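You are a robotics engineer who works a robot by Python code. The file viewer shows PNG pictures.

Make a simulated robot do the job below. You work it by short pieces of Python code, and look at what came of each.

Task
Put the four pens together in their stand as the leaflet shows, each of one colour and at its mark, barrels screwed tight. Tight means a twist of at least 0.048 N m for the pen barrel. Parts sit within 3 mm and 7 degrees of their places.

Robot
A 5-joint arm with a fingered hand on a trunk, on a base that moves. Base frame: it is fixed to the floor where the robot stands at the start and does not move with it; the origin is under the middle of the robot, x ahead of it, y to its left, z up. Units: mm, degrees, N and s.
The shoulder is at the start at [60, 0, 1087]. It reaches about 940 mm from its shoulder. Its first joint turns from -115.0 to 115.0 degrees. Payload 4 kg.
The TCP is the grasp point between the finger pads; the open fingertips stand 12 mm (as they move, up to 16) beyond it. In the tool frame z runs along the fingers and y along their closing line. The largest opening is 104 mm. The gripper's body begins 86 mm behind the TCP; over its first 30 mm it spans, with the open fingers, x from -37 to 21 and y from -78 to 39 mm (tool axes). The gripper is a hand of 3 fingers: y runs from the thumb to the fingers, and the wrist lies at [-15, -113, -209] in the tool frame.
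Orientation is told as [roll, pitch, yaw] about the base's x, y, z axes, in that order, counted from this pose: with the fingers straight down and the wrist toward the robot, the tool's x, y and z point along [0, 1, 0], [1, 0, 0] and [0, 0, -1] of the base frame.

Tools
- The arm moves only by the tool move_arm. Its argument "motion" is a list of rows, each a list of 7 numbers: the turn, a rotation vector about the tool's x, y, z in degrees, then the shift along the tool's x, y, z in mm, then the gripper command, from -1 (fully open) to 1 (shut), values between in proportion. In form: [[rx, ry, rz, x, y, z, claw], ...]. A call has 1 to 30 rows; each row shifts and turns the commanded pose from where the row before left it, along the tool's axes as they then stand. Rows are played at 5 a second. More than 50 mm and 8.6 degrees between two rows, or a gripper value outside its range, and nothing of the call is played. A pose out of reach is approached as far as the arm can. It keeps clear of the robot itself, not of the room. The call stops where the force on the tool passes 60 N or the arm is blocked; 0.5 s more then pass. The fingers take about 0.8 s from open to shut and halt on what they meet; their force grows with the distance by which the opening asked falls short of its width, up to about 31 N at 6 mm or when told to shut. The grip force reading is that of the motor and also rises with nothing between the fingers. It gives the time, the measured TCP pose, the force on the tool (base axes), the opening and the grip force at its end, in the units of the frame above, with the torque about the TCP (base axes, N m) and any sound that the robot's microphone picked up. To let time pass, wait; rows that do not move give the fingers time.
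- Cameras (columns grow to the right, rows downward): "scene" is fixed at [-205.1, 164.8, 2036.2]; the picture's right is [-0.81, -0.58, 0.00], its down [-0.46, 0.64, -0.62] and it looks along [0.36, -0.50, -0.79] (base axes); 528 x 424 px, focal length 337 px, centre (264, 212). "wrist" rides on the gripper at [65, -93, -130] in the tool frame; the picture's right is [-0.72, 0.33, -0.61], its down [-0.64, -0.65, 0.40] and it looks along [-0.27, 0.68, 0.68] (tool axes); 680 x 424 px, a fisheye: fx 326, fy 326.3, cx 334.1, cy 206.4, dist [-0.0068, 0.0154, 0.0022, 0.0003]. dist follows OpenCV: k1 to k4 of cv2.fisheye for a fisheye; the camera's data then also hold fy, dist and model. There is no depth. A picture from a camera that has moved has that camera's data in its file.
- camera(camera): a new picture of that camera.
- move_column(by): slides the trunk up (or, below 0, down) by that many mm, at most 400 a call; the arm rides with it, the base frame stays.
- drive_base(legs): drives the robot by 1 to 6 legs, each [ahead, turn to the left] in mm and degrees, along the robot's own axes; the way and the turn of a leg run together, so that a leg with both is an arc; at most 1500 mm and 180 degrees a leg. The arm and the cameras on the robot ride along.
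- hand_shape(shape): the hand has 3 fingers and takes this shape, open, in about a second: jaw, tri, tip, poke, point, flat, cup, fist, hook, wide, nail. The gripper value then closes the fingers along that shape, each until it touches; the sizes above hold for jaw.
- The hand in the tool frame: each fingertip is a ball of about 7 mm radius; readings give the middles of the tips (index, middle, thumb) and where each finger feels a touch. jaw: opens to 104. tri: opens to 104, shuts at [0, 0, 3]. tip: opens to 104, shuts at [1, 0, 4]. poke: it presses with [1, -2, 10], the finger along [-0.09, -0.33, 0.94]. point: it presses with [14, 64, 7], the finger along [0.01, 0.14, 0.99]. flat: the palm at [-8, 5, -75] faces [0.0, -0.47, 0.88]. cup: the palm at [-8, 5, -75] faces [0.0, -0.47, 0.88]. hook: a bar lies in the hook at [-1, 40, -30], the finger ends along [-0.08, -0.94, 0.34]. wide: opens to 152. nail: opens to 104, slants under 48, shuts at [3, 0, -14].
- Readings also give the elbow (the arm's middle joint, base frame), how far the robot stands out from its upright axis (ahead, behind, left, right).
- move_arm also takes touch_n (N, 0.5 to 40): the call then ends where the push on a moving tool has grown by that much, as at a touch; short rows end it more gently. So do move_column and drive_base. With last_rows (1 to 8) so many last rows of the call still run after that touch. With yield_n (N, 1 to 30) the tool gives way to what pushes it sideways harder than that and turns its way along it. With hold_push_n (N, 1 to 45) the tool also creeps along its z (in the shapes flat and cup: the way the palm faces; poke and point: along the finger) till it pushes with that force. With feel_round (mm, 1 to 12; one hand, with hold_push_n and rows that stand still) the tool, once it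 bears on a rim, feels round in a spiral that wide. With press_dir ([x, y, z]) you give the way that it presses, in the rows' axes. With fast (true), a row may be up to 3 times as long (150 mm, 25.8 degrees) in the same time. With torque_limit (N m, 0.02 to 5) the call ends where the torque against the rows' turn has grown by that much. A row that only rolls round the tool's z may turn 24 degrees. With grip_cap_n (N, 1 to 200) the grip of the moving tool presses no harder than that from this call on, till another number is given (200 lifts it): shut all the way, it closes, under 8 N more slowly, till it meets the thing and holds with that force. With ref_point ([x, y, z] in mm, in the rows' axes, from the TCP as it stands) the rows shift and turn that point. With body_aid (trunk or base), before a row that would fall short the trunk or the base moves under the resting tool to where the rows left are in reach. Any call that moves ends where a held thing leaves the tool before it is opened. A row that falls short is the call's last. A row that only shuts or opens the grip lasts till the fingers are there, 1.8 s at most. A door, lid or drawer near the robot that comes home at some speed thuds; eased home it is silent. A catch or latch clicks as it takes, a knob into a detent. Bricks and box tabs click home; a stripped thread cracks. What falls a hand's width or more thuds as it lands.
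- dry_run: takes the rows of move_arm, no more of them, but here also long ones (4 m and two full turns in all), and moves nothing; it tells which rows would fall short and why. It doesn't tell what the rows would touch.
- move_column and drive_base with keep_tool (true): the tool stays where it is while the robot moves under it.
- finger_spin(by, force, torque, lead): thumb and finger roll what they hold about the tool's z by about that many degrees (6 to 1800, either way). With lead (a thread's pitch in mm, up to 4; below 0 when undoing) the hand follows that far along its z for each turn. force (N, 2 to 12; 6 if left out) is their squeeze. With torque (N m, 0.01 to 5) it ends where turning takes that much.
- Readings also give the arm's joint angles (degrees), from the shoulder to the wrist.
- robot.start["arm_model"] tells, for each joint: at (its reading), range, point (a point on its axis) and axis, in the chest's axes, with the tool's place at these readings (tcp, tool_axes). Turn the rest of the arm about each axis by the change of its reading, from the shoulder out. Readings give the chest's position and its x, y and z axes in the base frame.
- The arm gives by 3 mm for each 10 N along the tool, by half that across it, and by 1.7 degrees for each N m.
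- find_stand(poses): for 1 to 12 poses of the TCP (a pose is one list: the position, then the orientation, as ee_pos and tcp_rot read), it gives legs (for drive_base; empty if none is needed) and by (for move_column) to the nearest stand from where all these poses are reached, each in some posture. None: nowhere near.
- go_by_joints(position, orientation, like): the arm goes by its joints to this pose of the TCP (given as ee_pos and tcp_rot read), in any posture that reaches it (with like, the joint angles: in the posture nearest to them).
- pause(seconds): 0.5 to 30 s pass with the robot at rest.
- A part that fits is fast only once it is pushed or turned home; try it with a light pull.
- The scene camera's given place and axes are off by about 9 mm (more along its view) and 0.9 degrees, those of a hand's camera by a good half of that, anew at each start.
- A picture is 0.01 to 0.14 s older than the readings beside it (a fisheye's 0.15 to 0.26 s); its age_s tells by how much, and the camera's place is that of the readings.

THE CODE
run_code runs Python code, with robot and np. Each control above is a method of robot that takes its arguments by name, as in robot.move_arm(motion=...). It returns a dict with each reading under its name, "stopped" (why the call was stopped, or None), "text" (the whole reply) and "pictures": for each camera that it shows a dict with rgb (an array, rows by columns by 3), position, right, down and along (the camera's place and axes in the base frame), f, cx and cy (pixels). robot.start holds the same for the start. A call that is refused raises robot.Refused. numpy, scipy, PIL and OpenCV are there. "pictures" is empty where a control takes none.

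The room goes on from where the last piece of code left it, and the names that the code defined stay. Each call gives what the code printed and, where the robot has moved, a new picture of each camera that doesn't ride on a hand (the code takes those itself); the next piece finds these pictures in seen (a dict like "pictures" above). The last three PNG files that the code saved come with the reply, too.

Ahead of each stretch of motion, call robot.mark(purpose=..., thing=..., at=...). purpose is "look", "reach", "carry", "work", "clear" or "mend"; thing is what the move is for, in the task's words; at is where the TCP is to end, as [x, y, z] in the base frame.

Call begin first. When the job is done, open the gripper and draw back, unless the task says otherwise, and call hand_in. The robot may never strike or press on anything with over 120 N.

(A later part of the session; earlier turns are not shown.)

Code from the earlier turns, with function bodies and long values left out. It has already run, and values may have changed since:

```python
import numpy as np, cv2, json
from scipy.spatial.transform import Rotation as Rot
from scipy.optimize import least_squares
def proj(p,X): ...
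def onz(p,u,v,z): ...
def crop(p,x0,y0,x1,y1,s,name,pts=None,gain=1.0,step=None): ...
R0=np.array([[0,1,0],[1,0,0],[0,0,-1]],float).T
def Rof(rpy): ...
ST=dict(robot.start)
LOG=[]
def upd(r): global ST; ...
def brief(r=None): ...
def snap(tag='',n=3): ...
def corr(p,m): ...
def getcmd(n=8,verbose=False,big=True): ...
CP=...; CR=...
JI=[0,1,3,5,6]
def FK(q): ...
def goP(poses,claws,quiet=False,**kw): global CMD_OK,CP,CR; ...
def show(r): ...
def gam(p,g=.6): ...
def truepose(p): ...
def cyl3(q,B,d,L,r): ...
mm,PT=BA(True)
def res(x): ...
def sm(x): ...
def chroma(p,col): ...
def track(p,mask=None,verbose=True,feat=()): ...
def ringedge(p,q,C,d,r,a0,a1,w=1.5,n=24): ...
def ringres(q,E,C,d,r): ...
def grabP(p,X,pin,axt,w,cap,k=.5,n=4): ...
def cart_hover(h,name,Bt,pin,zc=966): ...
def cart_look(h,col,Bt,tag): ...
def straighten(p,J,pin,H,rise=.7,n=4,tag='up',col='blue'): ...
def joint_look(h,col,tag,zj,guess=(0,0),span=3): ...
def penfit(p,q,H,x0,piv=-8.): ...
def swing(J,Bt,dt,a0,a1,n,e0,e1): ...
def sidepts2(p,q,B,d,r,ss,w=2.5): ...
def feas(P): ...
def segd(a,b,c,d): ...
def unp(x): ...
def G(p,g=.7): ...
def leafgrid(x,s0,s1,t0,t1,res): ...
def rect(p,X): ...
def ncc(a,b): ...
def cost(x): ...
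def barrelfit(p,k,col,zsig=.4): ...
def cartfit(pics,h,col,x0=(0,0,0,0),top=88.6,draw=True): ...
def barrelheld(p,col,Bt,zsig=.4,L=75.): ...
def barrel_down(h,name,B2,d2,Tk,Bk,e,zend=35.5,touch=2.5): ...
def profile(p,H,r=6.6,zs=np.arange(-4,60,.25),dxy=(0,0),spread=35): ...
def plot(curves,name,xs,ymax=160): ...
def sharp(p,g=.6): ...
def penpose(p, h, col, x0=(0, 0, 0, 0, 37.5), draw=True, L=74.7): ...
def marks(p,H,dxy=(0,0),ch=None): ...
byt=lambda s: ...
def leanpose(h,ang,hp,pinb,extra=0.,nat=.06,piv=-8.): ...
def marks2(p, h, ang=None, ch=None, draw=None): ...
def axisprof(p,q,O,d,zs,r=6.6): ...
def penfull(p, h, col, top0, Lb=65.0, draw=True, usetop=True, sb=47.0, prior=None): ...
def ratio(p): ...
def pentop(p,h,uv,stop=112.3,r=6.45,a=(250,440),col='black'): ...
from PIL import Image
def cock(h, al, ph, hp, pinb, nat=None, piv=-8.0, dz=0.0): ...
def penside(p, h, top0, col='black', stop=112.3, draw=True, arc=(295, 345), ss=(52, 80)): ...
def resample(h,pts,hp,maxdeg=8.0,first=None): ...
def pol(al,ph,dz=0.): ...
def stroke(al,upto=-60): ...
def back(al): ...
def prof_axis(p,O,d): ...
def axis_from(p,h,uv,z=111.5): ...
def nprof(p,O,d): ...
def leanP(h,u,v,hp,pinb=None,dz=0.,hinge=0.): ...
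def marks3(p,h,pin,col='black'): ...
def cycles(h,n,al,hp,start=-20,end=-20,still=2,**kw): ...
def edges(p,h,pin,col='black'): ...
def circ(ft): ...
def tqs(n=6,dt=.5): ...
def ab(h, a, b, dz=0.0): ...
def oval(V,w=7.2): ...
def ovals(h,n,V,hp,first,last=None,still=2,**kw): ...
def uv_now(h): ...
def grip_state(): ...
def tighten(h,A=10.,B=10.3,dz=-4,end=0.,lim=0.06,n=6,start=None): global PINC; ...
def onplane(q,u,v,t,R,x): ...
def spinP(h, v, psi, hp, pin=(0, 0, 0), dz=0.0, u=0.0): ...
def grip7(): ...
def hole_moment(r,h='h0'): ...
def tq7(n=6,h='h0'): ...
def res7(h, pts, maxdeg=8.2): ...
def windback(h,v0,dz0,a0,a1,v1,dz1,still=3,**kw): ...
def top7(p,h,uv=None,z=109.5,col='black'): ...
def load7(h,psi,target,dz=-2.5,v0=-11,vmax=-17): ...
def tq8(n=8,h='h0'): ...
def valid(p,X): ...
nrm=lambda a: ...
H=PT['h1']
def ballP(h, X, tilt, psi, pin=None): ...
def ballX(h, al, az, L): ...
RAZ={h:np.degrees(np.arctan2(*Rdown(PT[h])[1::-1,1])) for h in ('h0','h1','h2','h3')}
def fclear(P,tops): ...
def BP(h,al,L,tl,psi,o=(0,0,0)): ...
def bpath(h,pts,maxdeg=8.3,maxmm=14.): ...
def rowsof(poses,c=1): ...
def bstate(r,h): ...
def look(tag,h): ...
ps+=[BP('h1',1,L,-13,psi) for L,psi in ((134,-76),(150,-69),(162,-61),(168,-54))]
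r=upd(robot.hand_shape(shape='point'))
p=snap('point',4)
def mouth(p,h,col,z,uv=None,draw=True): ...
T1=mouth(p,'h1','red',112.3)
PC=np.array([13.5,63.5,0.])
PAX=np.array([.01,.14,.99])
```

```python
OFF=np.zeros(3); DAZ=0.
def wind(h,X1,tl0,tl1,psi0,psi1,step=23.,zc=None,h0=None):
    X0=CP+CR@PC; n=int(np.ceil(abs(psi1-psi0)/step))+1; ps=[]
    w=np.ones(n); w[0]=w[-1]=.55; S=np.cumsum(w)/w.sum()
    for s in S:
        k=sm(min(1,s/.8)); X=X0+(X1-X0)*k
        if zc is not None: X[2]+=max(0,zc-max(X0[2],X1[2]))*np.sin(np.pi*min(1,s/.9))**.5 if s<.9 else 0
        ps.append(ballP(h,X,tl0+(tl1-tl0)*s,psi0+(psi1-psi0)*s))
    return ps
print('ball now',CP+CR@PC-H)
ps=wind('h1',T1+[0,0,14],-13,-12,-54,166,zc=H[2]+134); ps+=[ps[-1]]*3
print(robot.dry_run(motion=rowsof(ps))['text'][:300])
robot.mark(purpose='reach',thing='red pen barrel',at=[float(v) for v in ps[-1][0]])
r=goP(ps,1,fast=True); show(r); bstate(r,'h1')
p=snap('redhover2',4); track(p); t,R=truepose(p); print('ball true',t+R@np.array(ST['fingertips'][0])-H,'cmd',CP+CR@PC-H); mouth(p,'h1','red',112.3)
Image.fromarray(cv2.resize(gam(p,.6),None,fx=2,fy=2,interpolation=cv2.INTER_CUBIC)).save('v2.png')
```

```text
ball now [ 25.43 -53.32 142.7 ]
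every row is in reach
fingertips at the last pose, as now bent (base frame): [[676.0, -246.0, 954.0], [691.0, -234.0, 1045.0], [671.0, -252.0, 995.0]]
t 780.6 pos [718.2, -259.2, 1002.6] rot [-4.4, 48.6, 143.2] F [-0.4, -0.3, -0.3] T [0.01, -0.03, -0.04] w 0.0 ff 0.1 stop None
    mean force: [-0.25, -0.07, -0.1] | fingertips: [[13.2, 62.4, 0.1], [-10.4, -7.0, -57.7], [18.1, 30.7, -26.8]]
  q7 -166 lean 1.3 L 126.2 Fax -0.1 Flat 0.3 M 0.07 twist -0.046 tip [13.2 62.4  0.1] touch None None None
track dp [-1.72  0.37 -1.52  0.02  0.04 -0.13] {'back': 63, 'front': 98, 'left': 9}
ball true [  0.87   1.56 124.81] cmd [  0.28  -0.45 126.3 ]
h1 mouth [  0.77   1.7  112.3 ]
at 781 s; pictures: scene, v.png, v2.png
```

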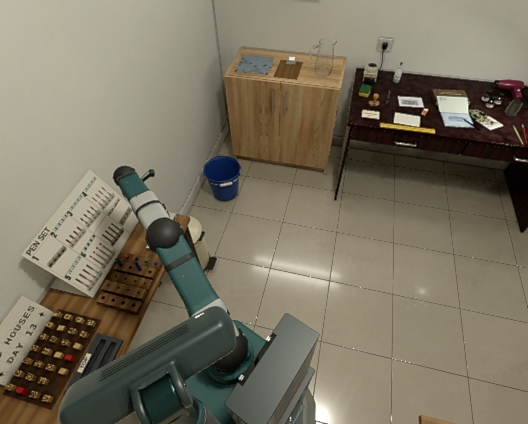

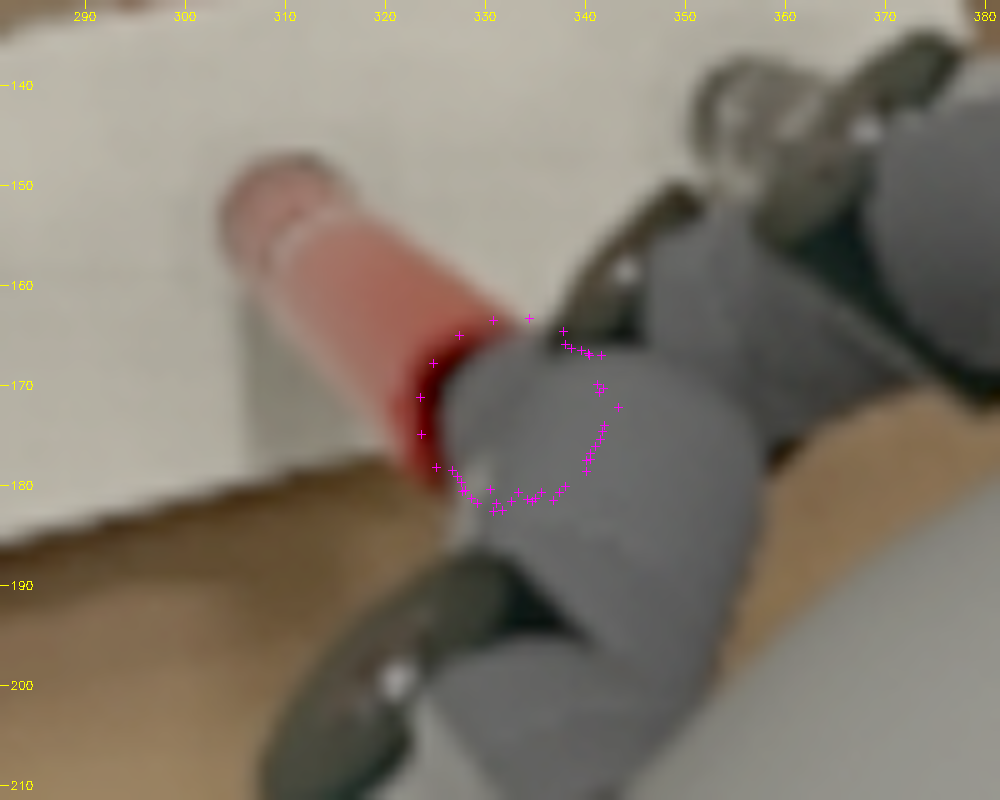

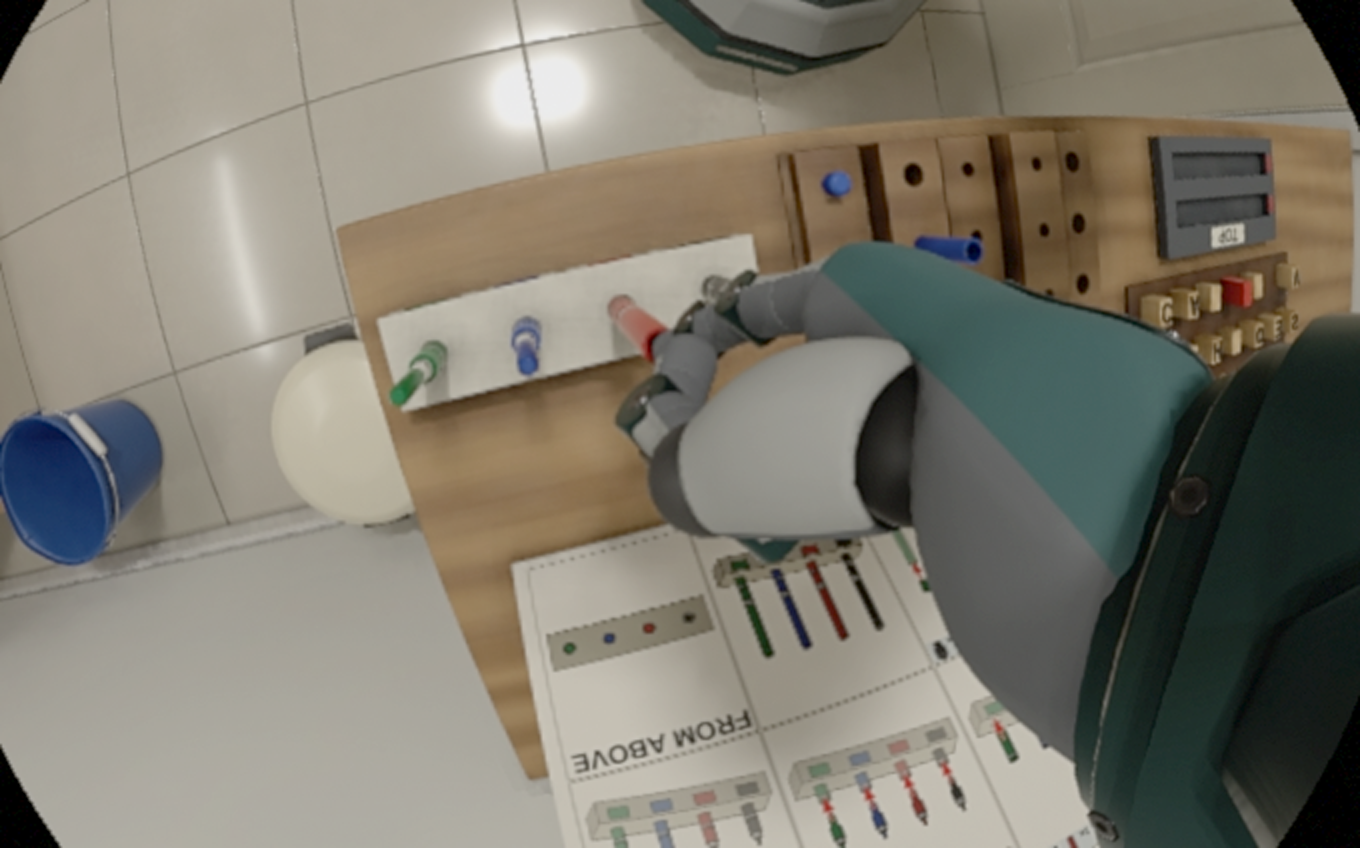

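```python
OFF=np.array([-.5,-1.7,0]); PC=np.array([13.3,62.,0.])
ps=[BP('h1',0,L,-12,166,(-.3,-.4,0)) for L in (122.5,119,116,113.5)]; ps+=[ps[-1]]*2
robot.mark(purpose='work',thing='red pen barrel',at=[float(v) for v in BP('h1',14,110,-14,-166)[0]])
r=goP(ps,1,quiet=True); Fa,M=bstate(r,'h1'); p=snap('redin2',3)
def lookp(p,name='v.png'): crop(gam(p,.6),280,125,390,205,10,name)
lookp(p,'v2.png')
if Fa>2:
    ps=[BP('h1',al,L,tl,166) for al,L,tl in ((2,111.5,-12),(6,110.5,-13),(10,110,-14),(13,110,-14),(14,110,-14))]; ps+=[ps[-1]]*2
    r=goP(ps,1,quiet=True); bstate(r,'h1'); p=snap('redlean2',3); lookp(p)
```

```text
q7 -166 lean 2.4 L 120.9 Fax 8.7 Flat 0.3 M 0.06 twist 0.016 tip [13.8 58.1  1.1] touch [17.5, 63.7, 7.6] None None
  q7 -166 lean 14.3 L 120.3 Fax 20.6 Flat 3.8 M 0.52 twist -0.016 tip [13.1 61.6  0.2] touch [17.2, 67.4, 5.2] None None
at 784 s; pictures: scene, v2.png, v.png
```

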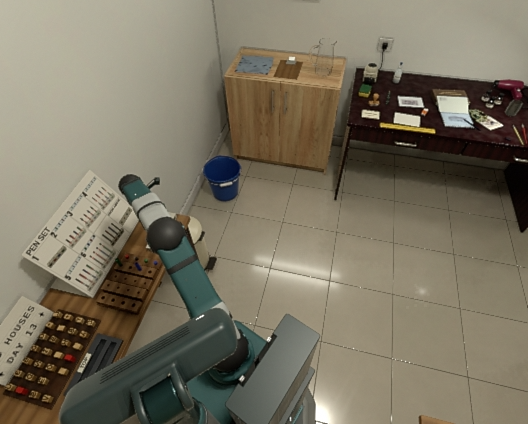

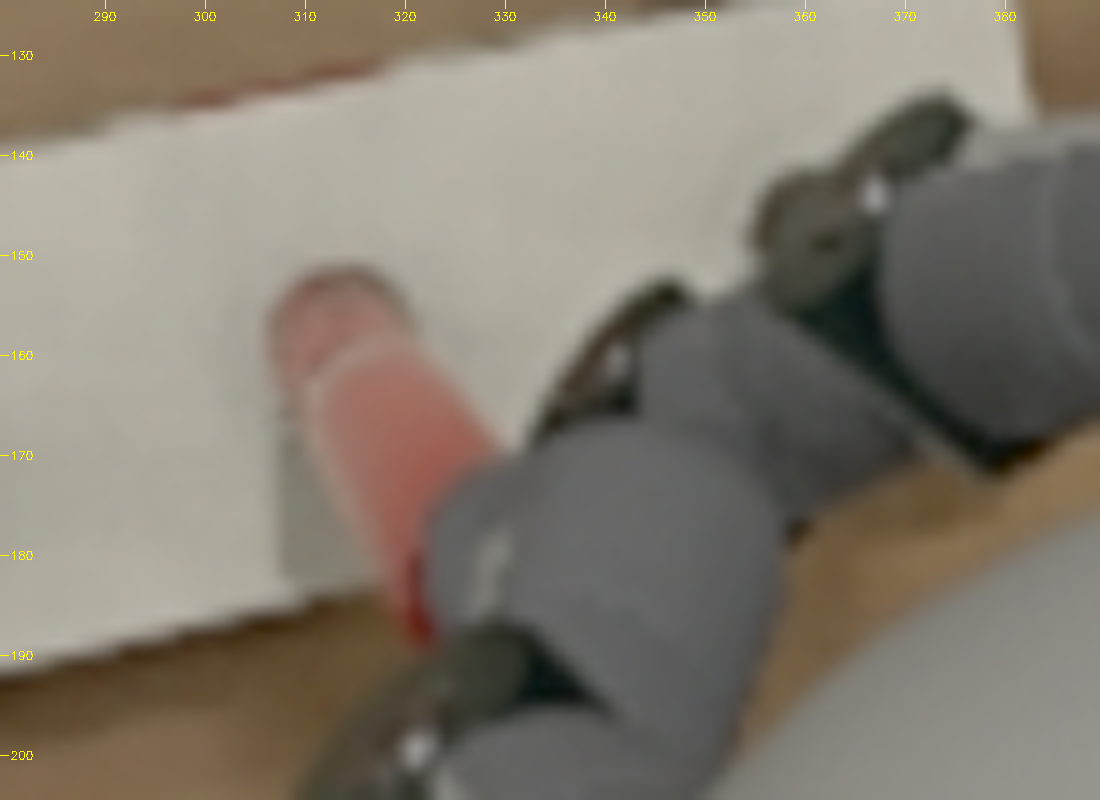

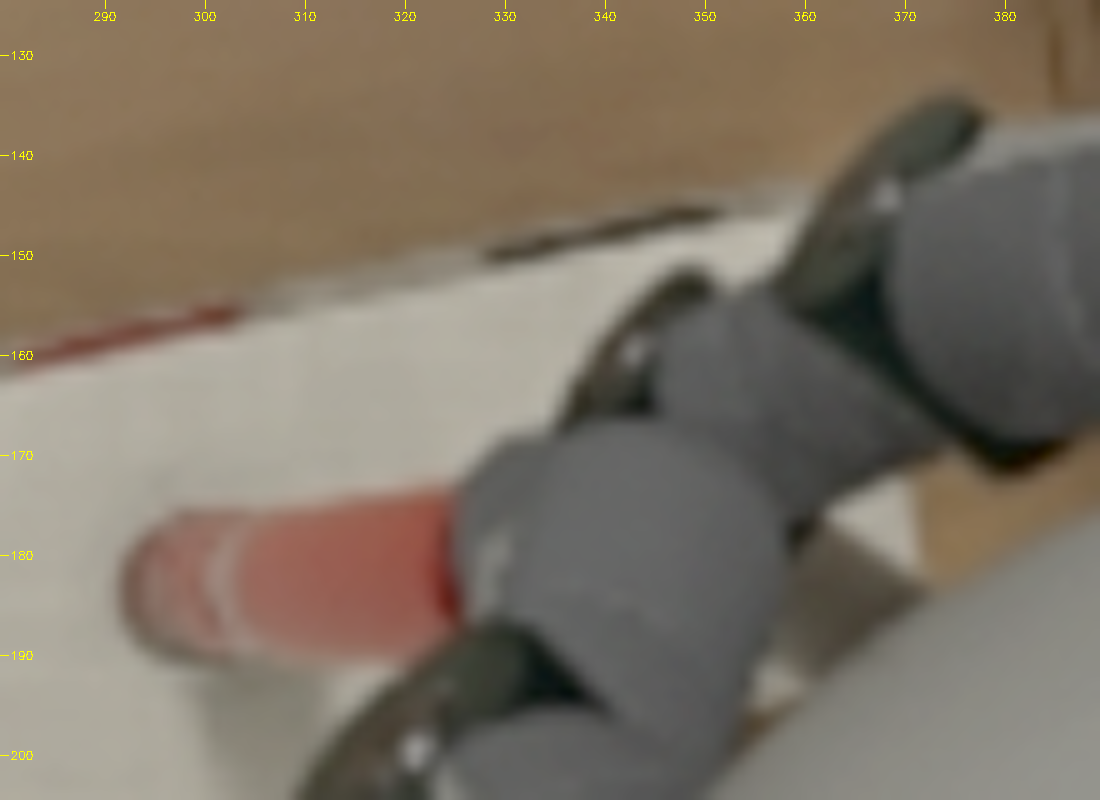

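```python
ps=bpath('h1',[(14,110.5,-14,166),(14,110.3,-14,60)]); ps+=[ps[-1]]*2
r=goP(ps,1,quiet=True); bstate(r,'h1'); p=snap('redspin2',3); lookp(p); track(p); t,R=truepose(p); print('ball true',t+R@np.array(ST['fingertips'][0])-H,'cmd',CP+CR@PC-H)
```

```text
q7 -59 lean 12.5 L 119.5 Fax 19.8 Flat 3.4 M 0.49 twist 0.023 tip [12.7 66.9 -2.1] touch [16.7, 72.9, 3.0] None None
track dp [ 0.29  0.87 -0.94  0.01  0.01 -0.  ] {'back': 29, 'front': 57, 'left': 23}
ball true [-15.26  23.77 115.46] cmd [-26.81   9.55 106.79]
at 788 s; pictures: scene, v.png
```

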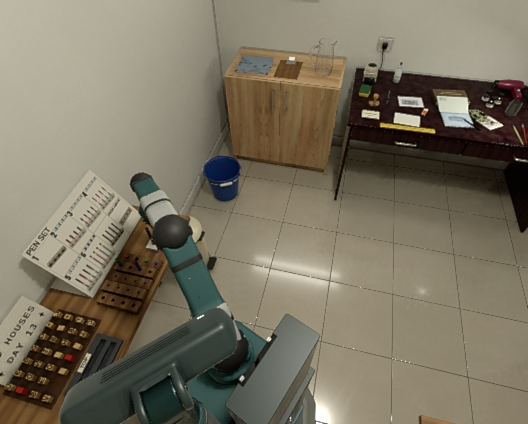

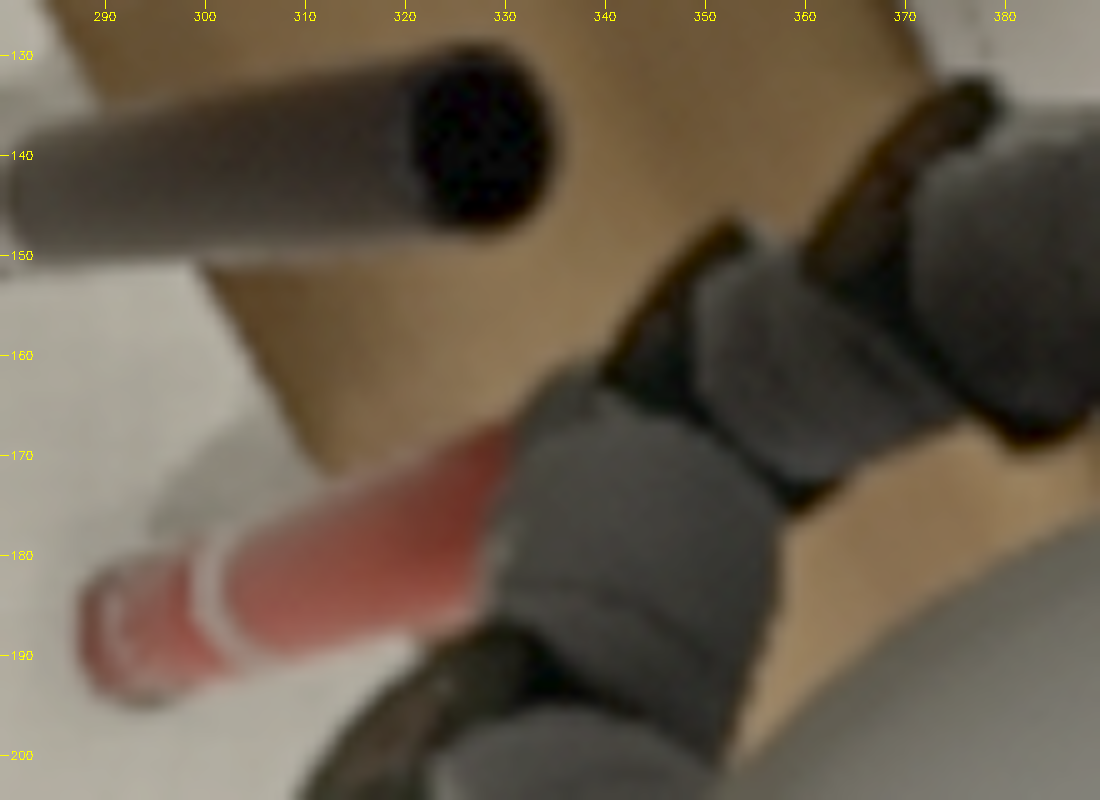

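```python
brief(); print(CP,Rot.from_matrix(CR@R0.T).as_euler('xyz',degrees=True))
R=Rof(ST['tcp_rot']); print('rot err (base)',Rot.from_matrix(R@CR.T).as_rotvec(degrees=True),'pos err',np.array(ST['ee_pos'])-CP)
BP('h1',14,110.3,-14,60); print(ballP.q,[ST['joint angles'][j] for j in JI],ST['chest position'],ST['chest axes'],ST['robot x, y, heading'])
pf,Rf=FK([ST['joint angles'][j] for j in JI]); print('FK of readings',pf,'rot err',Rot.from_matrix(R@Rf.T).as_rotvec(degrees=True))
print(ST['text'])
s=LOG[-2]; print(s['ee_pos'],s['tcp_rot'],s['contact_force'],s['torque'],s['joint angles']); P=BP('h1',14,110,-14,166); print(P[0],ballP.q,Rot.from_matrix(Rof(s['tcp_rot'])@P[1].T).as_rotvec(degrees=True))
c0,c1=CP.copy(),CR.copy(); a,b,_=getcmd(10,True); print(a-c0,Rot.from_matrix(b@c1.T).as_rotvec(degrees=True))
```

```text
t 787.6 pos [612.7, -262.7, 977.8] rot [-14.9, 28.0, 27.4] F [-0.7, 0.3, 19.2] T [0.83, -0.86, 0.1] w 0.1 ff 0.0 stop None
[ 607.88 -273.26  968.63] [-13.88  29.16  27.97]
rot err (base) [-0.25 -1.45 -0.08] pos err [ 4.82 10.56  9.17]
[ 24.41  40.18  74.99  50.83 -60.  ] [23.2, 39.2, 75.5, 49.9, -58.6] [-1.3, 0.9, 1086.1] [[1.0, 0.0001, 0.0017], [-0.0001, 1.0, -0.0006], [-0.0017, 0.0006, 1.0]] [-1.5, -1.8, 0.2]
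FK of readings [ 615.76 -261.8   976.2 ] rot err [-0.01 -0.02  0.07]
time: 787.6
ee_pos: [612.7, -262.7, 977.8]
tcp_rot: [-14.9, 28.0, 27.4]
contact_force: [-0.7, 0.3, 19.2]
mean force: [-1.5, 0.32, 20.07]
torque: [0.83, -0.86, 0.1]
gripper_width: 0.1
finger_force: 0.0
shape: point
fingertips: [[12.7, 66.9, -2.1], [-10.4, -7.0, -57.7], [18.1, 30.7, -26.8]]
touch: [[16.7, 72.9, 3.0], -, -]
joint angles: [23.2, 39.2, 0.0, 75.5, 0.0, 49.9, -58.6]
elbow: [285.2, -99.0, 1325.4]
joints allow a turn about the tool's z of: [0.0, 0.0]
trunk travel left (down, up): [-600.0, 390.0]
robot x, y, heading: [-1.5, -1.8, 0.2]
stands out: [683.0, 286.0, 326.0, 326.0]
chest position: [-1.3, 0.9, 1086.1]
chest axes: [[1.0, 0.0001, 0.0017], [-0.0001, 1.0, -0.0006], [-0.0017, 0.0006, 1.0]]
[684.1, -250.4, 992.5] [-4.6, 49.1, 143.2] [-0.7, -0.3, 21.1] [0.26, 0.93, 0.0] [19.9, 41.1, 0.0, 71.8, 0.0, 54.5, -166.2]
[ 686.93 -250.17  983.96] [  19.84   40.72   73.97   51.28 -166.  ] [0.49 1.39 0.2 ]
cmd [ 608.28 -273.37  968.92] [-13.88  29.18  27.93] tips [ 13.11  66.87  -1.03  -9.94  -6.99 -57.88  18.12  31.06 -27.1 ] rms 0.27
[ 0.4  -0.11  0.29] [-0.01  0.01 -0.03]
at 788 s; pictures: scene
```

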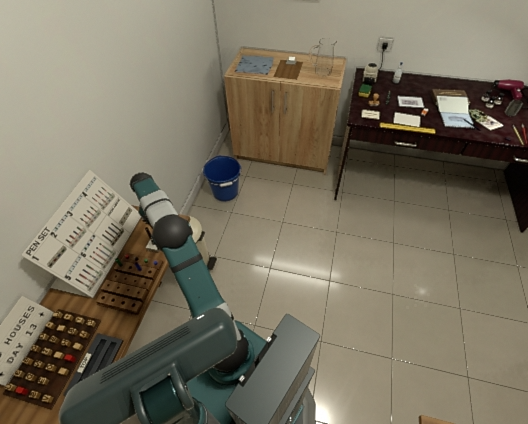

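```python
def ov(p,name,box=(280,135,370,205)):
    track(p,verbose=False); q=corr(p,mm); t,R=truepose(p); s=p['st']; c=t+R@np.array(s['fingertips'][0]); tc=t+R@np.array(s['touch'][0]); H=PT['h1']; O=H+[0,0,-8]; d=(c-O)/np.linalg.norm(c-O)
    v=c-q['position']; v/=np.linalg.norm(v)
    pts=np.vstack([proj(q,c)[None],proj(q,tc)[None],cyl3(q,c,v,0,7)])
    crop(gam(p,.6),*box,12,name,pts=pts); print(p['tag'],'ball',c-H,'touch',tc-H,proj(q,c),proj(q,tc))
ov(byt('redin2'),'v.png'); ov(byt('redlean2'),'v2.png'); ov(byt('redspin2'),'v3.png')
```

```text
redin2 ball [  0.85  -3.73 118.05] touch [  0.    -7.11 109.37] [332.43 179.88] [325.28 175.61]
redlean2 ball [-30.09  10.67 114.75] touch [-32.13   7.58 106.89] [335.84 176.76] [329.67 171.03]
redspin2 ball [-15.26  23.77 115.46] touch [-14.21  27.19 107.39] [341.06 170.83] [334.92 165.33]
at 788 s; pictures: v.png, v2.png, v3.png
```

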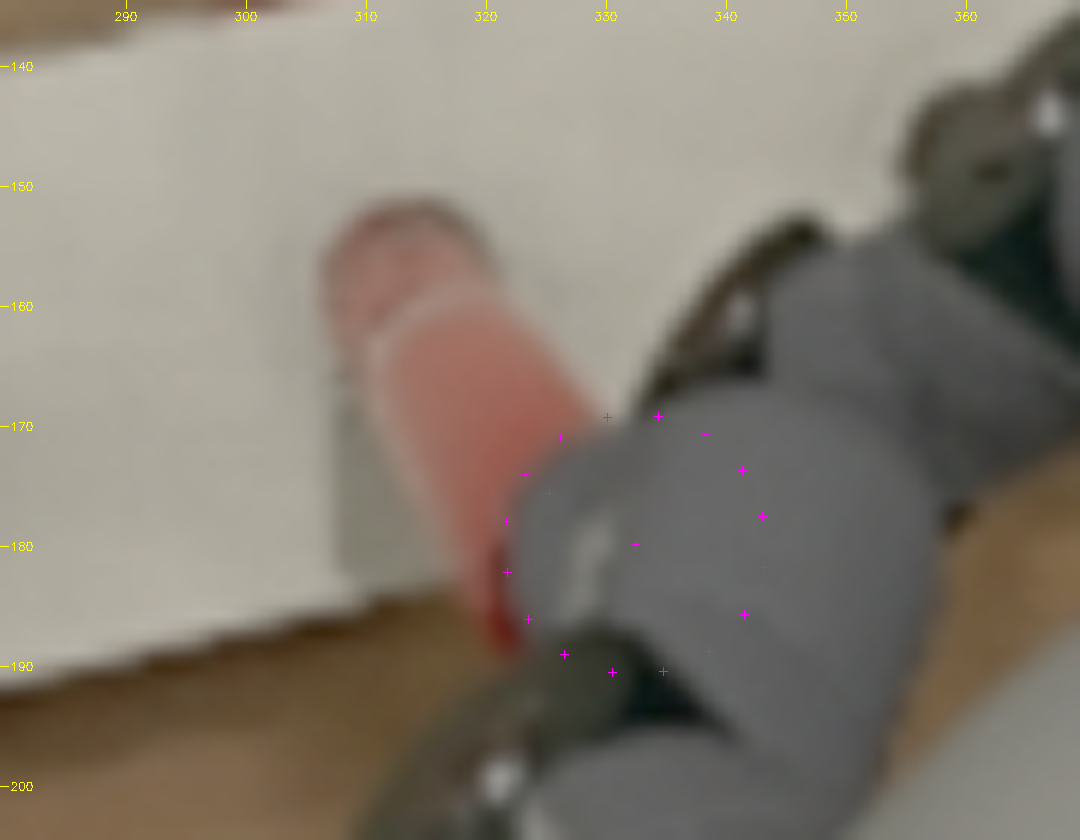

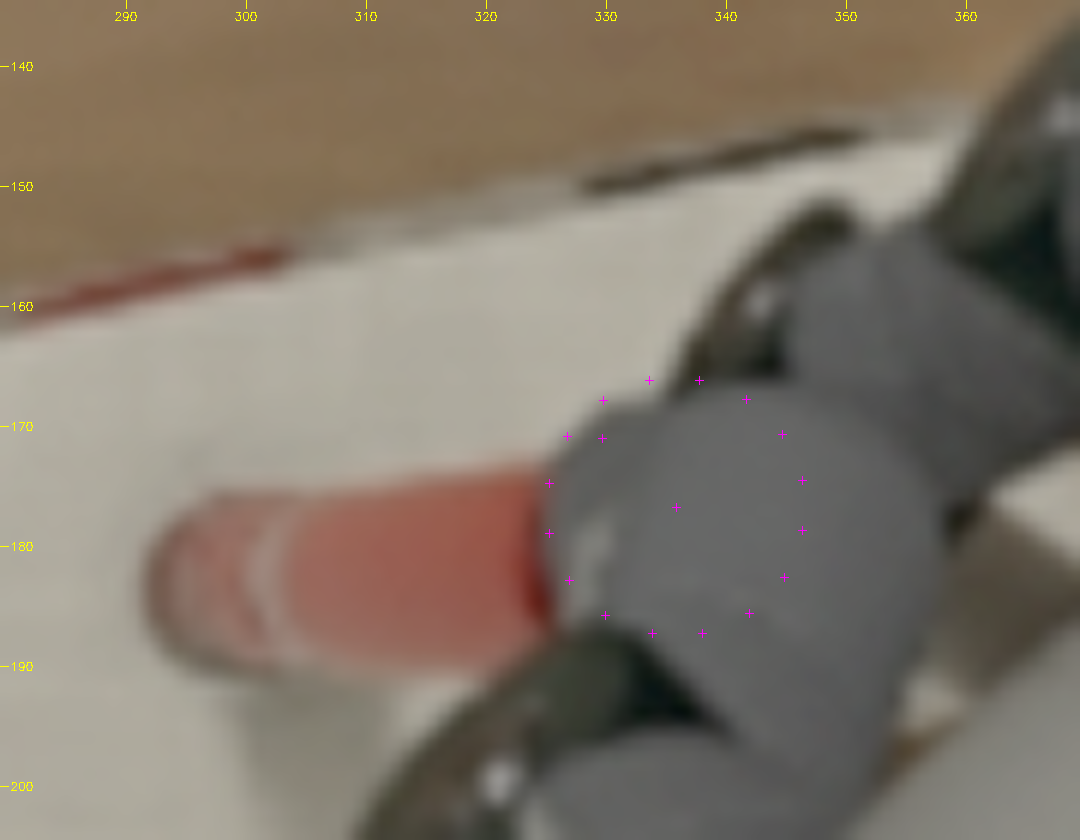

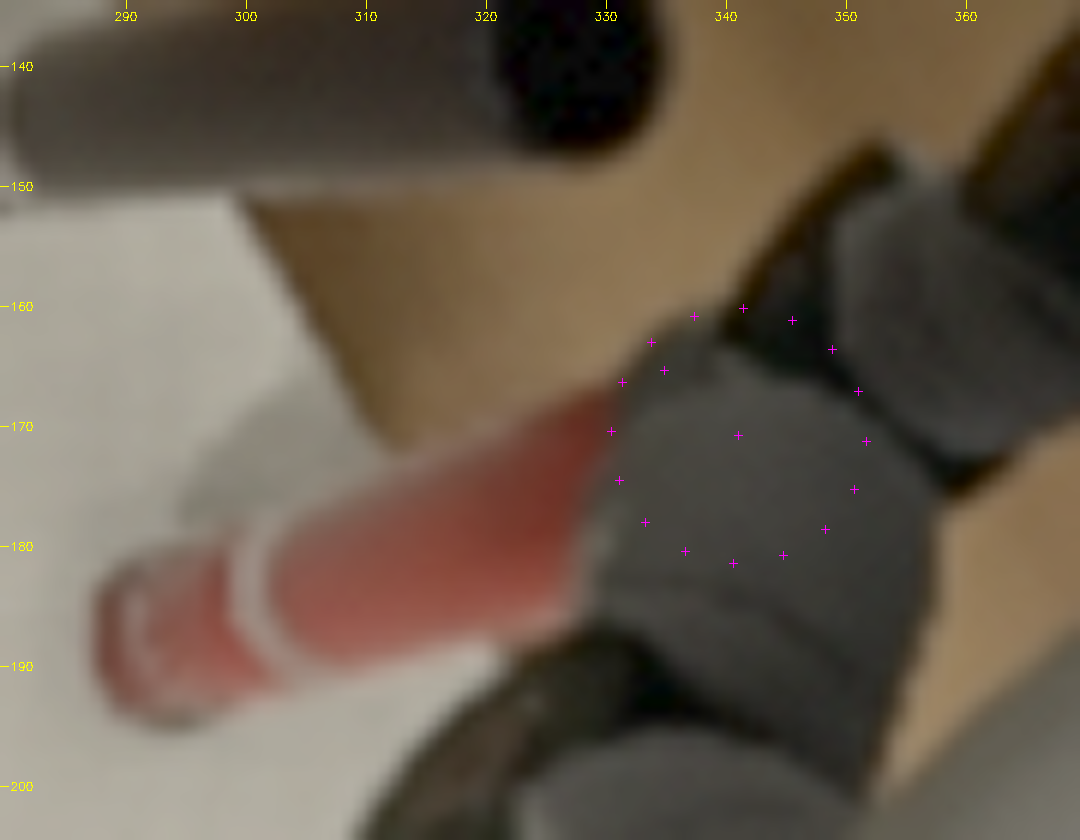

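```python
PC=np.array([13.3,63.,0.])
def BP(h,al,L,tl,psi,o=(0,0,0)):
    X=ballX(h,al,RAZ[h]+180+DAZ,L)+OFF+np.array(o,float)
    Fz=max(0,2.3*(L0+.12*al-L)); f=np.radians(RAZ[h]); el=np.array([-np.sin(f),np.cos(f),0]); rl=52*np.sin(np.radians(psi+15))
    return ballP(h,X-el*.011*Fz*rl,tl,psi)
L0=117.2; DAZ=8.
P=BP('h1',14,112,-14,52); print(P[0]-CP)
ps=bpath('h1',[(14,111.5,-14,60),(14,112,-14,40),(14,111.8,-14,-166)]); 
ps=[(q+(CP-BP('h1',14,111.5,-14,60)[0])*max(0,1-(i+1)/4),R) for i,(q,R) in enumerate(ps)]
def run(ps,h,still=2,**kw):
    ps=ps+[ps[-1]]*still; k=int(np.ceil(len(ps)/np.ceil(len(ps)/30)))
    for i in range(0,len(ps),k):
        r=goP(ps[i:i+k],1,quiet=True,**kw); Fa,M=bstate(r,h)
        if r['stopped'] or r.get('heard') or Fa<1.5: return False
    return True
print(len(ps)); run(ps,'h1'); p=snap('redspin3',3); ov(p,'v.png')
```

```text
[-11.57  -5.69   0.47]
27
Traceback (most recent call last):
  File "code326", line 16, in <module>
    print(len(ps)); run(ps,'h1'); p=snap('redspin3',3); ov(p,'v.png')
                    ~~~^^^^^^^^^
  File "code326", line 13, in run
    r=goP(ps[i:i+k],1,quiet=True,**kw); Fa,M=bstate(r,h)
  File "code27", line 23, in goP
    r=upd(robot.move_arm(motion=rows,**kw)); CP,CR=p,R
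          ~~~~~~~~~~~~~~^^^^^^^^^^^^^^^^^^
Refused: row 1 steps farther than a row can; nothing moved
at 788 s; pictures: scene
```

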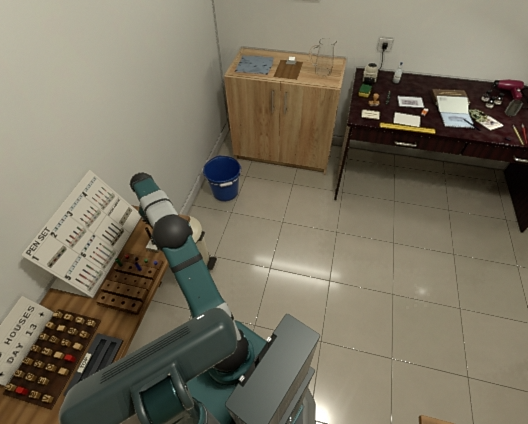

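```python
def bpath(h,pts,maxdeg=8.3,maxmm=16.,join=3.):
    pts=np.array(pts,float); X=[pts[0]]
    for a,b in zip(pts[:-1],pts[1:]):
        n=max(1,int(np.ceil(np.abs((b-a)*[1,1,.5,.2]).max()))); X+=[a+(b-a)*k/n for k in range(1,n+1)]
    X=np.array(X); P0=BP(h,*X[0]); e=(CP+CR@PC)-(P0[0]+P0[1]@PC) if join else np.zeros(3)
    def cum(Ps): return np.r_[0,np.cumsum([max(np.degrees(Rot.from_matrix(a[1].T@b[1]).magnitude())/maxdeg,np.linalg.norm(a[0]+a[1]@PC-b[0]-b[1]@PC)/(maxmm/2),abs(x[1]-y[1])/(maxmm/5)) for a,b,x,y in zip(Ps[:-1],Ps[1:],X[:-1],X[1:])])]
    L=cum([BP(h,*x) for x in X]); K=np.clip(1-L/(join or 1),0,1)
    L=cum([BP(h,*x,e*k) for x,k in zip(X,K)]); n=int(np.ceil(L[-1]))
    return [BP(h,*[np.interp(s,L,X[:,j]) for j in range(4)],e*np.interp(s,L,K)) for s in np.linspace(0,L[-1],n+1)[1:]]
ps=bpath('h1',[(14,111.5,-14,60),(14,112,-14,40),(14,111.8,-14,-166)])
print(len(ps),np.round([np.linalg.norm(x[:3]) for x in rowsof(ps)],1)); run(ps,'h1'); p=snap('redspin3',3); ov(p,'v.png')
```

```text
27 [8.2 8.2 8.2 8.2 8.2 8.2 8.2 8.2 8.2 8.2 8.2 8.2 8.2 8.2 8.2 8.2 8.2 8.2 8.2 8.2 8.2 8.2 8.2 8.2 8.2 8.2 8.2]
  q7 166 lean 13.4 L 119.9 Fax 16.9 Flat 4.1 M 0.48 twist 0.054 tip [14.3 63.9 -0.6] touch [16.8, 70.1, 4.6] None None
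redspin3 ball [-29.58   6.46 114.24] touch [-29.85   3.51 106.3 ] [336.43 172.91] [331.99 168.7 ]
at 794 s; pictures: scene, v.png
```

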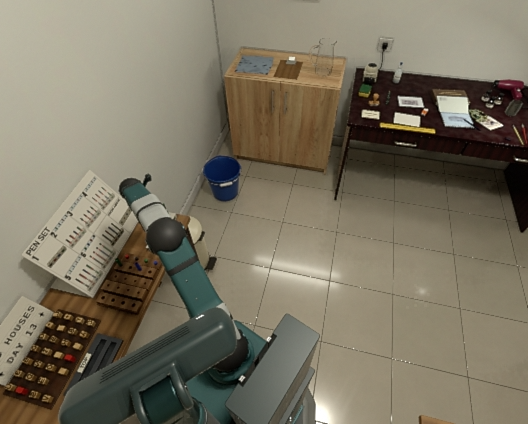

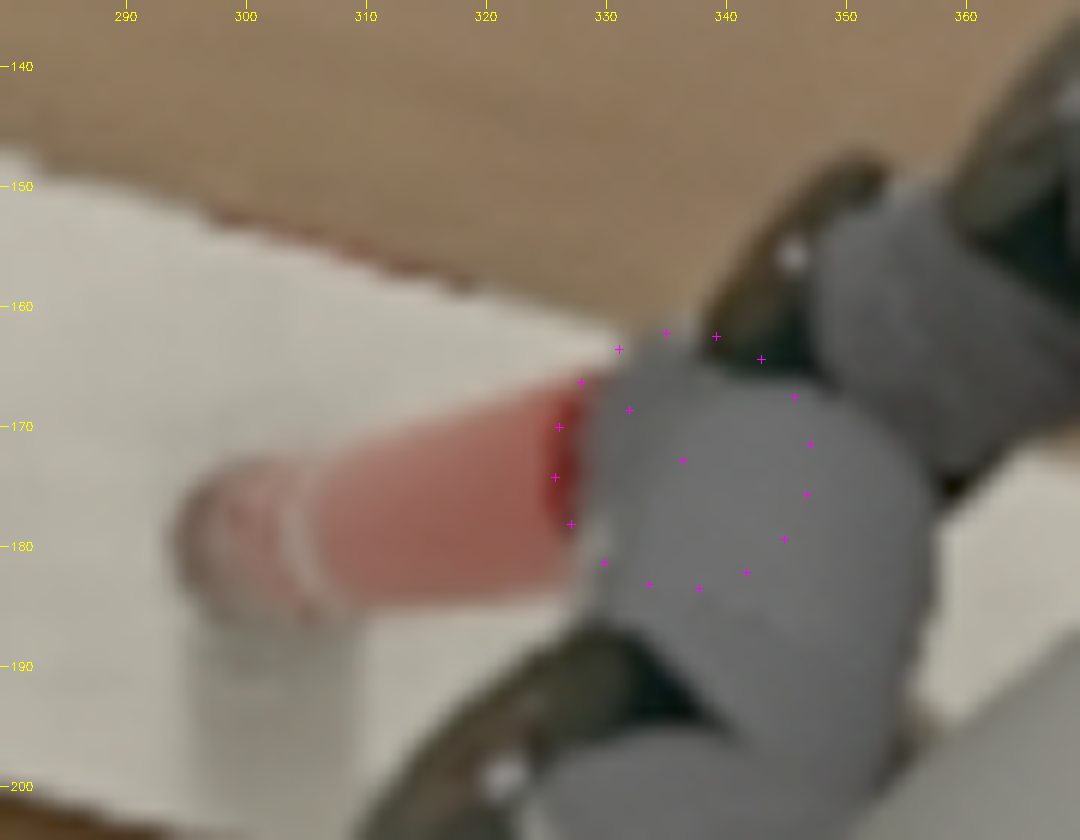

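```python
def backstroke(h,al,L,tl,psi0=-166,psi1=166,al1=None,L1=None,tl1=None,tu=None,still=0):
    al1=al if al1 is None else al1; L1=L if L1 is None else L1; tl1=tl if tl1 is None else tl1; tu=tl+2 if tu is None else tu; Lu=L0-2.6
    ps=bpath(h,[(al,L,tl,psi0),(6,Lu-1,tu,psi0),(2,Lu,tu,psi0+14),(1.5,Lu,tu,psi0+50),(1.5,Lu,tu,psi1-45),(2,Lu-.7,tu,psi1-10),(6,L1+.5,tl1,psi1),(al1,L1,tl1,psi1)],maxdeg=22.,maxmm=20.)
    return ps
ps=backstroke('h1',14,111.8,-14,L1=111.3); print(len(ps)); run(ps,'h1',2,fast=True); p=snap('redlean3',3); ov(p,'v.png')
```

```text
20
  q7 -166 lean 12.0 L 116.4 Fax 7.8 Flat 3.1 M 0.44 twist -0.022 tip [12.7 59.   1.1] touch [13.5, 62.8, 1.5] None None
redlean3 ball [-25.01   6.59 111.84] touch [-27.13   7.24 108.62] [334.12 180.18] [334.77 176.19]
at 799 s; pictures: scene, v.png
```

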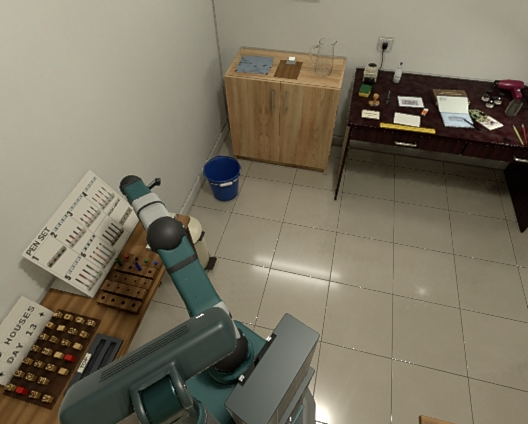

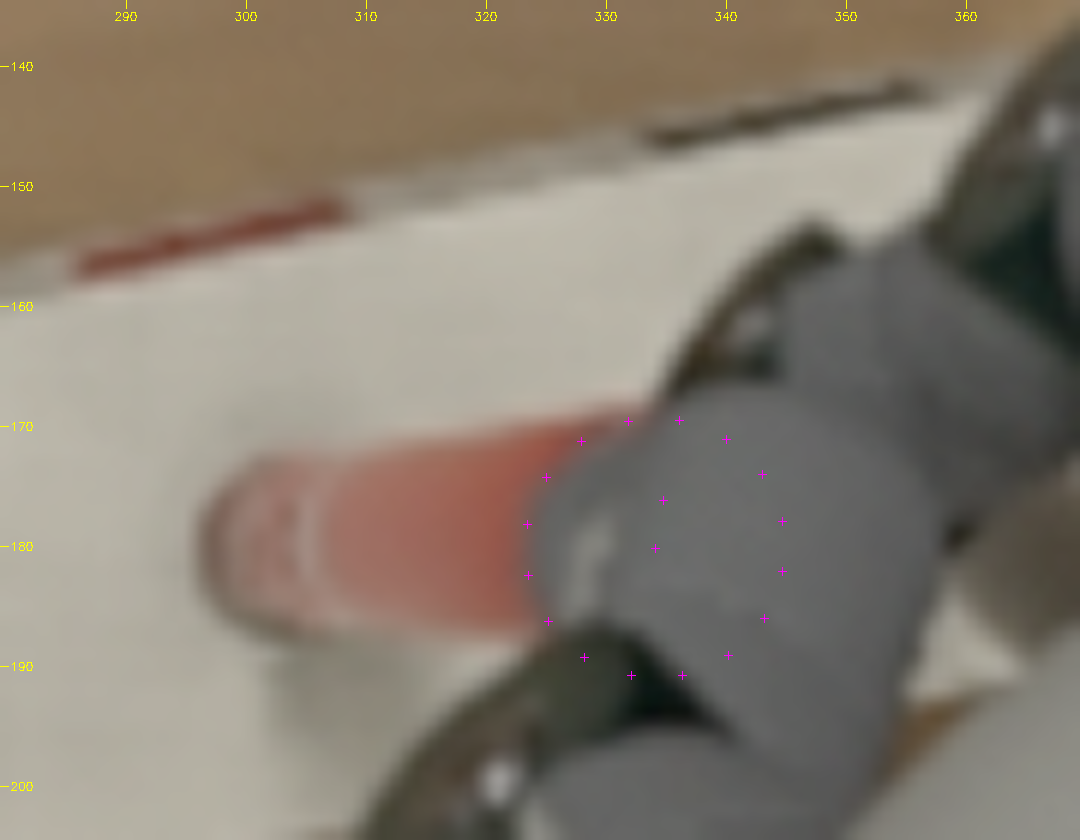

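```python
L0=113.5
ps=bpath('h1',[(14,111.3,-14,166),(14.5,108.8,-14,160),(14.5,108.3,-14,0)],maxdeg=14.,maxmm=20.); print(len(ps)); ok=run(ps,'h1',1,fast=True)
if ok:
    ps=bpath('h1',[(14.5,108.3,-14,0),(14.5,107.9,-14,-166)],maxdeg=14.,maxmm=20.); run(ps,'h1',2,fast=True)
p=snap('redspin4',3); ov(p,'v.png')
```

```text
13
  q7 -0 lean 11.6 L 112.9 Fax 11.0 Flat 2.6 M 0.29 twist 0.005 tip [14.6 65.  -0.6] touch [15.2, 66.5, 0.0] None None
  q7 165 lean 12.5 L 116.9 Fax 12.8 Flat 3.3 M 0.40 twist 0.019 tip [13.1 60.4 -0.6] touch [12.8, 64.6, 0.7] None None
redspin4 ball [-26.35   8.13 111.59] touch [-28.02   8.31 107.51] [336.   177.29] [337.18 174.73]
at 806 s; pictures: scene, v.png
```

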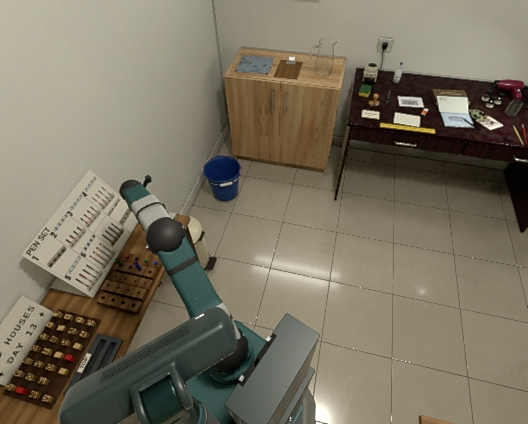

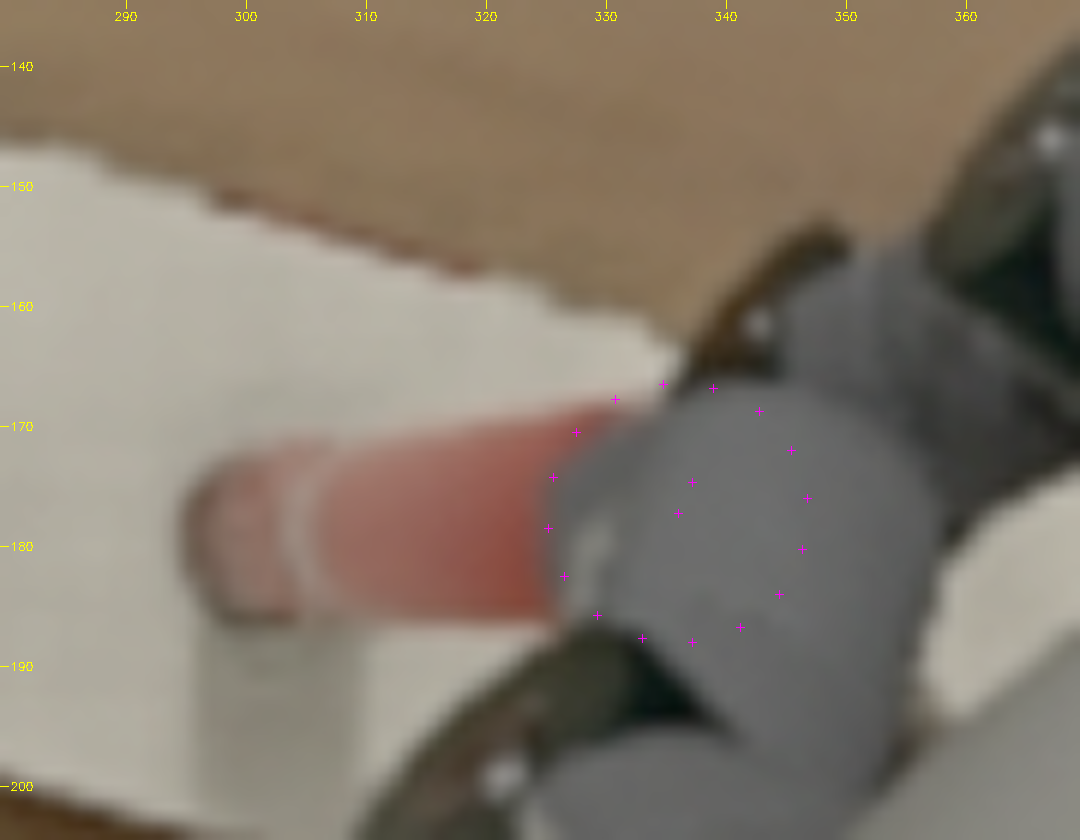

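```python
L0=111.8
ps=backstroke('h1',14.5,107.9,-14,al1=17,L1=106.6,tl1=-16); print(len(ps)); ok=run(ps,'h1',1,fast=True)
if ok:
    ps=bpath('h1',[(17,106.6,-16,166),(20,106.3,-18,120),(20,106.2,-18,90)],maxdeg=12.,maxmm=20.); ok=run(ps,'h1',2,fast=True)
p=snap('redspin5',3); ov(p,'v.png')
```

```text
20
  q7 -166 lean 13.2 L 115.7 Fax 16.9 Flat 5.8 M 0.67 twist 0.025 tip [12.9 57.5  1.4] touch [13.0, 60.6, 2.0] None None
  q7 -88 lean 17.8 L 114.8 Fax 23.5 Flat 7.3 M 0.91 twist -0.027 tip [14.5 66.4 -1.7] touch [15.2, 69.1, -1.2] None None
redspin5 ball [-33.38  15.23 108.62] touch [-32.6   16.94 106.5 ] [338.49 169.72] [338.57 167.04]
at 813 s; pictures: scene, v.png
```

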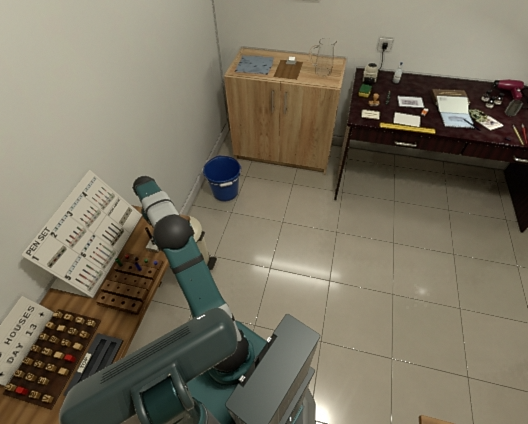

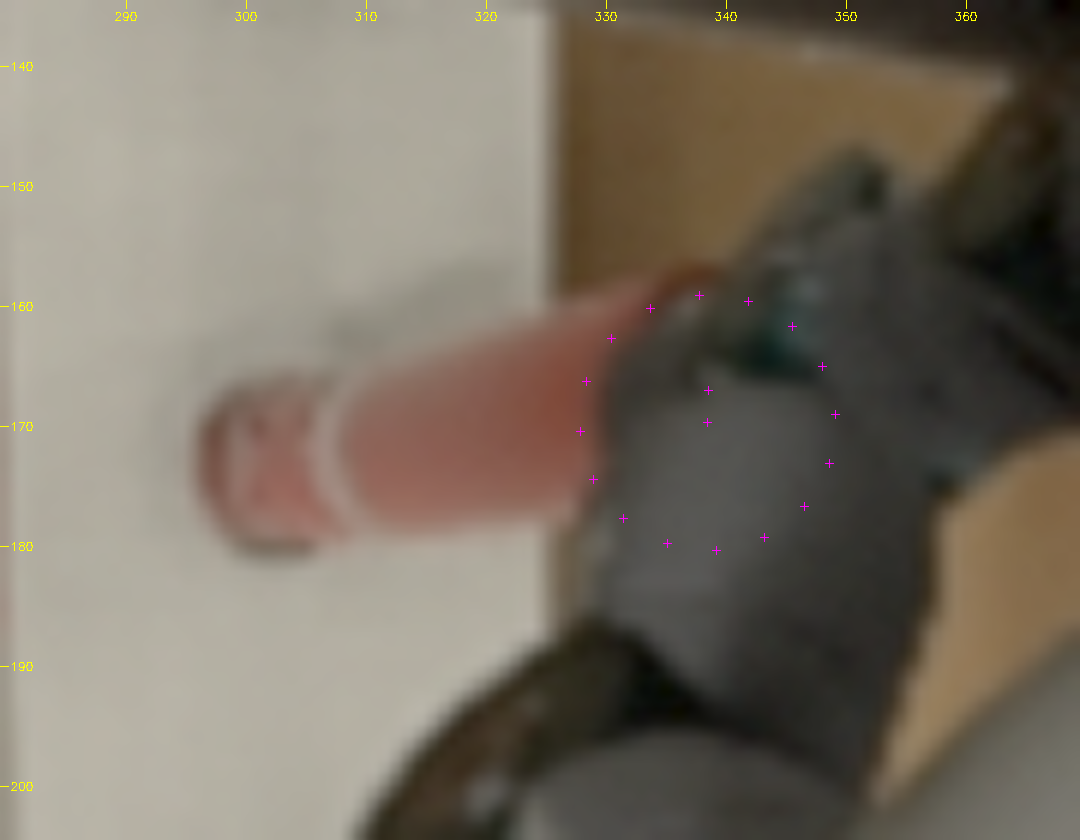

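```python
ps=bpath('h1',[(20,106.2,-18,90),(20.5,106.5,-18,50),(21,106.3,-18,0)],maxdeg=12.,maxmm=20.); ok=run(ps,'h1',2,fast=True); p=snap('redspin6',3); ov(p,'v2.png')
if ok:
    ps=bpath('h1',[(21,106.3,-18,0),(20.5,106.5,-18,-90),(20,107,-18,-166)],maxdeg=12.,maxmm=20.); ok=run(ps,'h1',2,fast=True)
p=snap('redspin7',3); ov(p,'v.png')
```

```text
q7 0 lean 16.4 L 114.5 Fax 15.8 Flat 5.4 M 0.66 twist 0.021 tip [15.2 64.8  0. ] touch [15.1, 66.7, 1.8] None None
redspin6 ball [-33.    11.3  107.95] touch [-31.86  10.66 105.68] [335.33 171.62] [334.7  171.34]
  q7 165 lean 16.9 L 113.6 Fax 14.4 Flat 6.8 M 0.86 twist -0.071 tip [13.7 61.1  1. ] touch [11.7, 65.3, 0.5] None None
redspin7 ball [-34.74  10.61 106.82] touch [-37.41  12.61 103.55] [334.17 177.16] [338.9  175.08]
at 819 s; pictures: scene, v2.png, v.png
```

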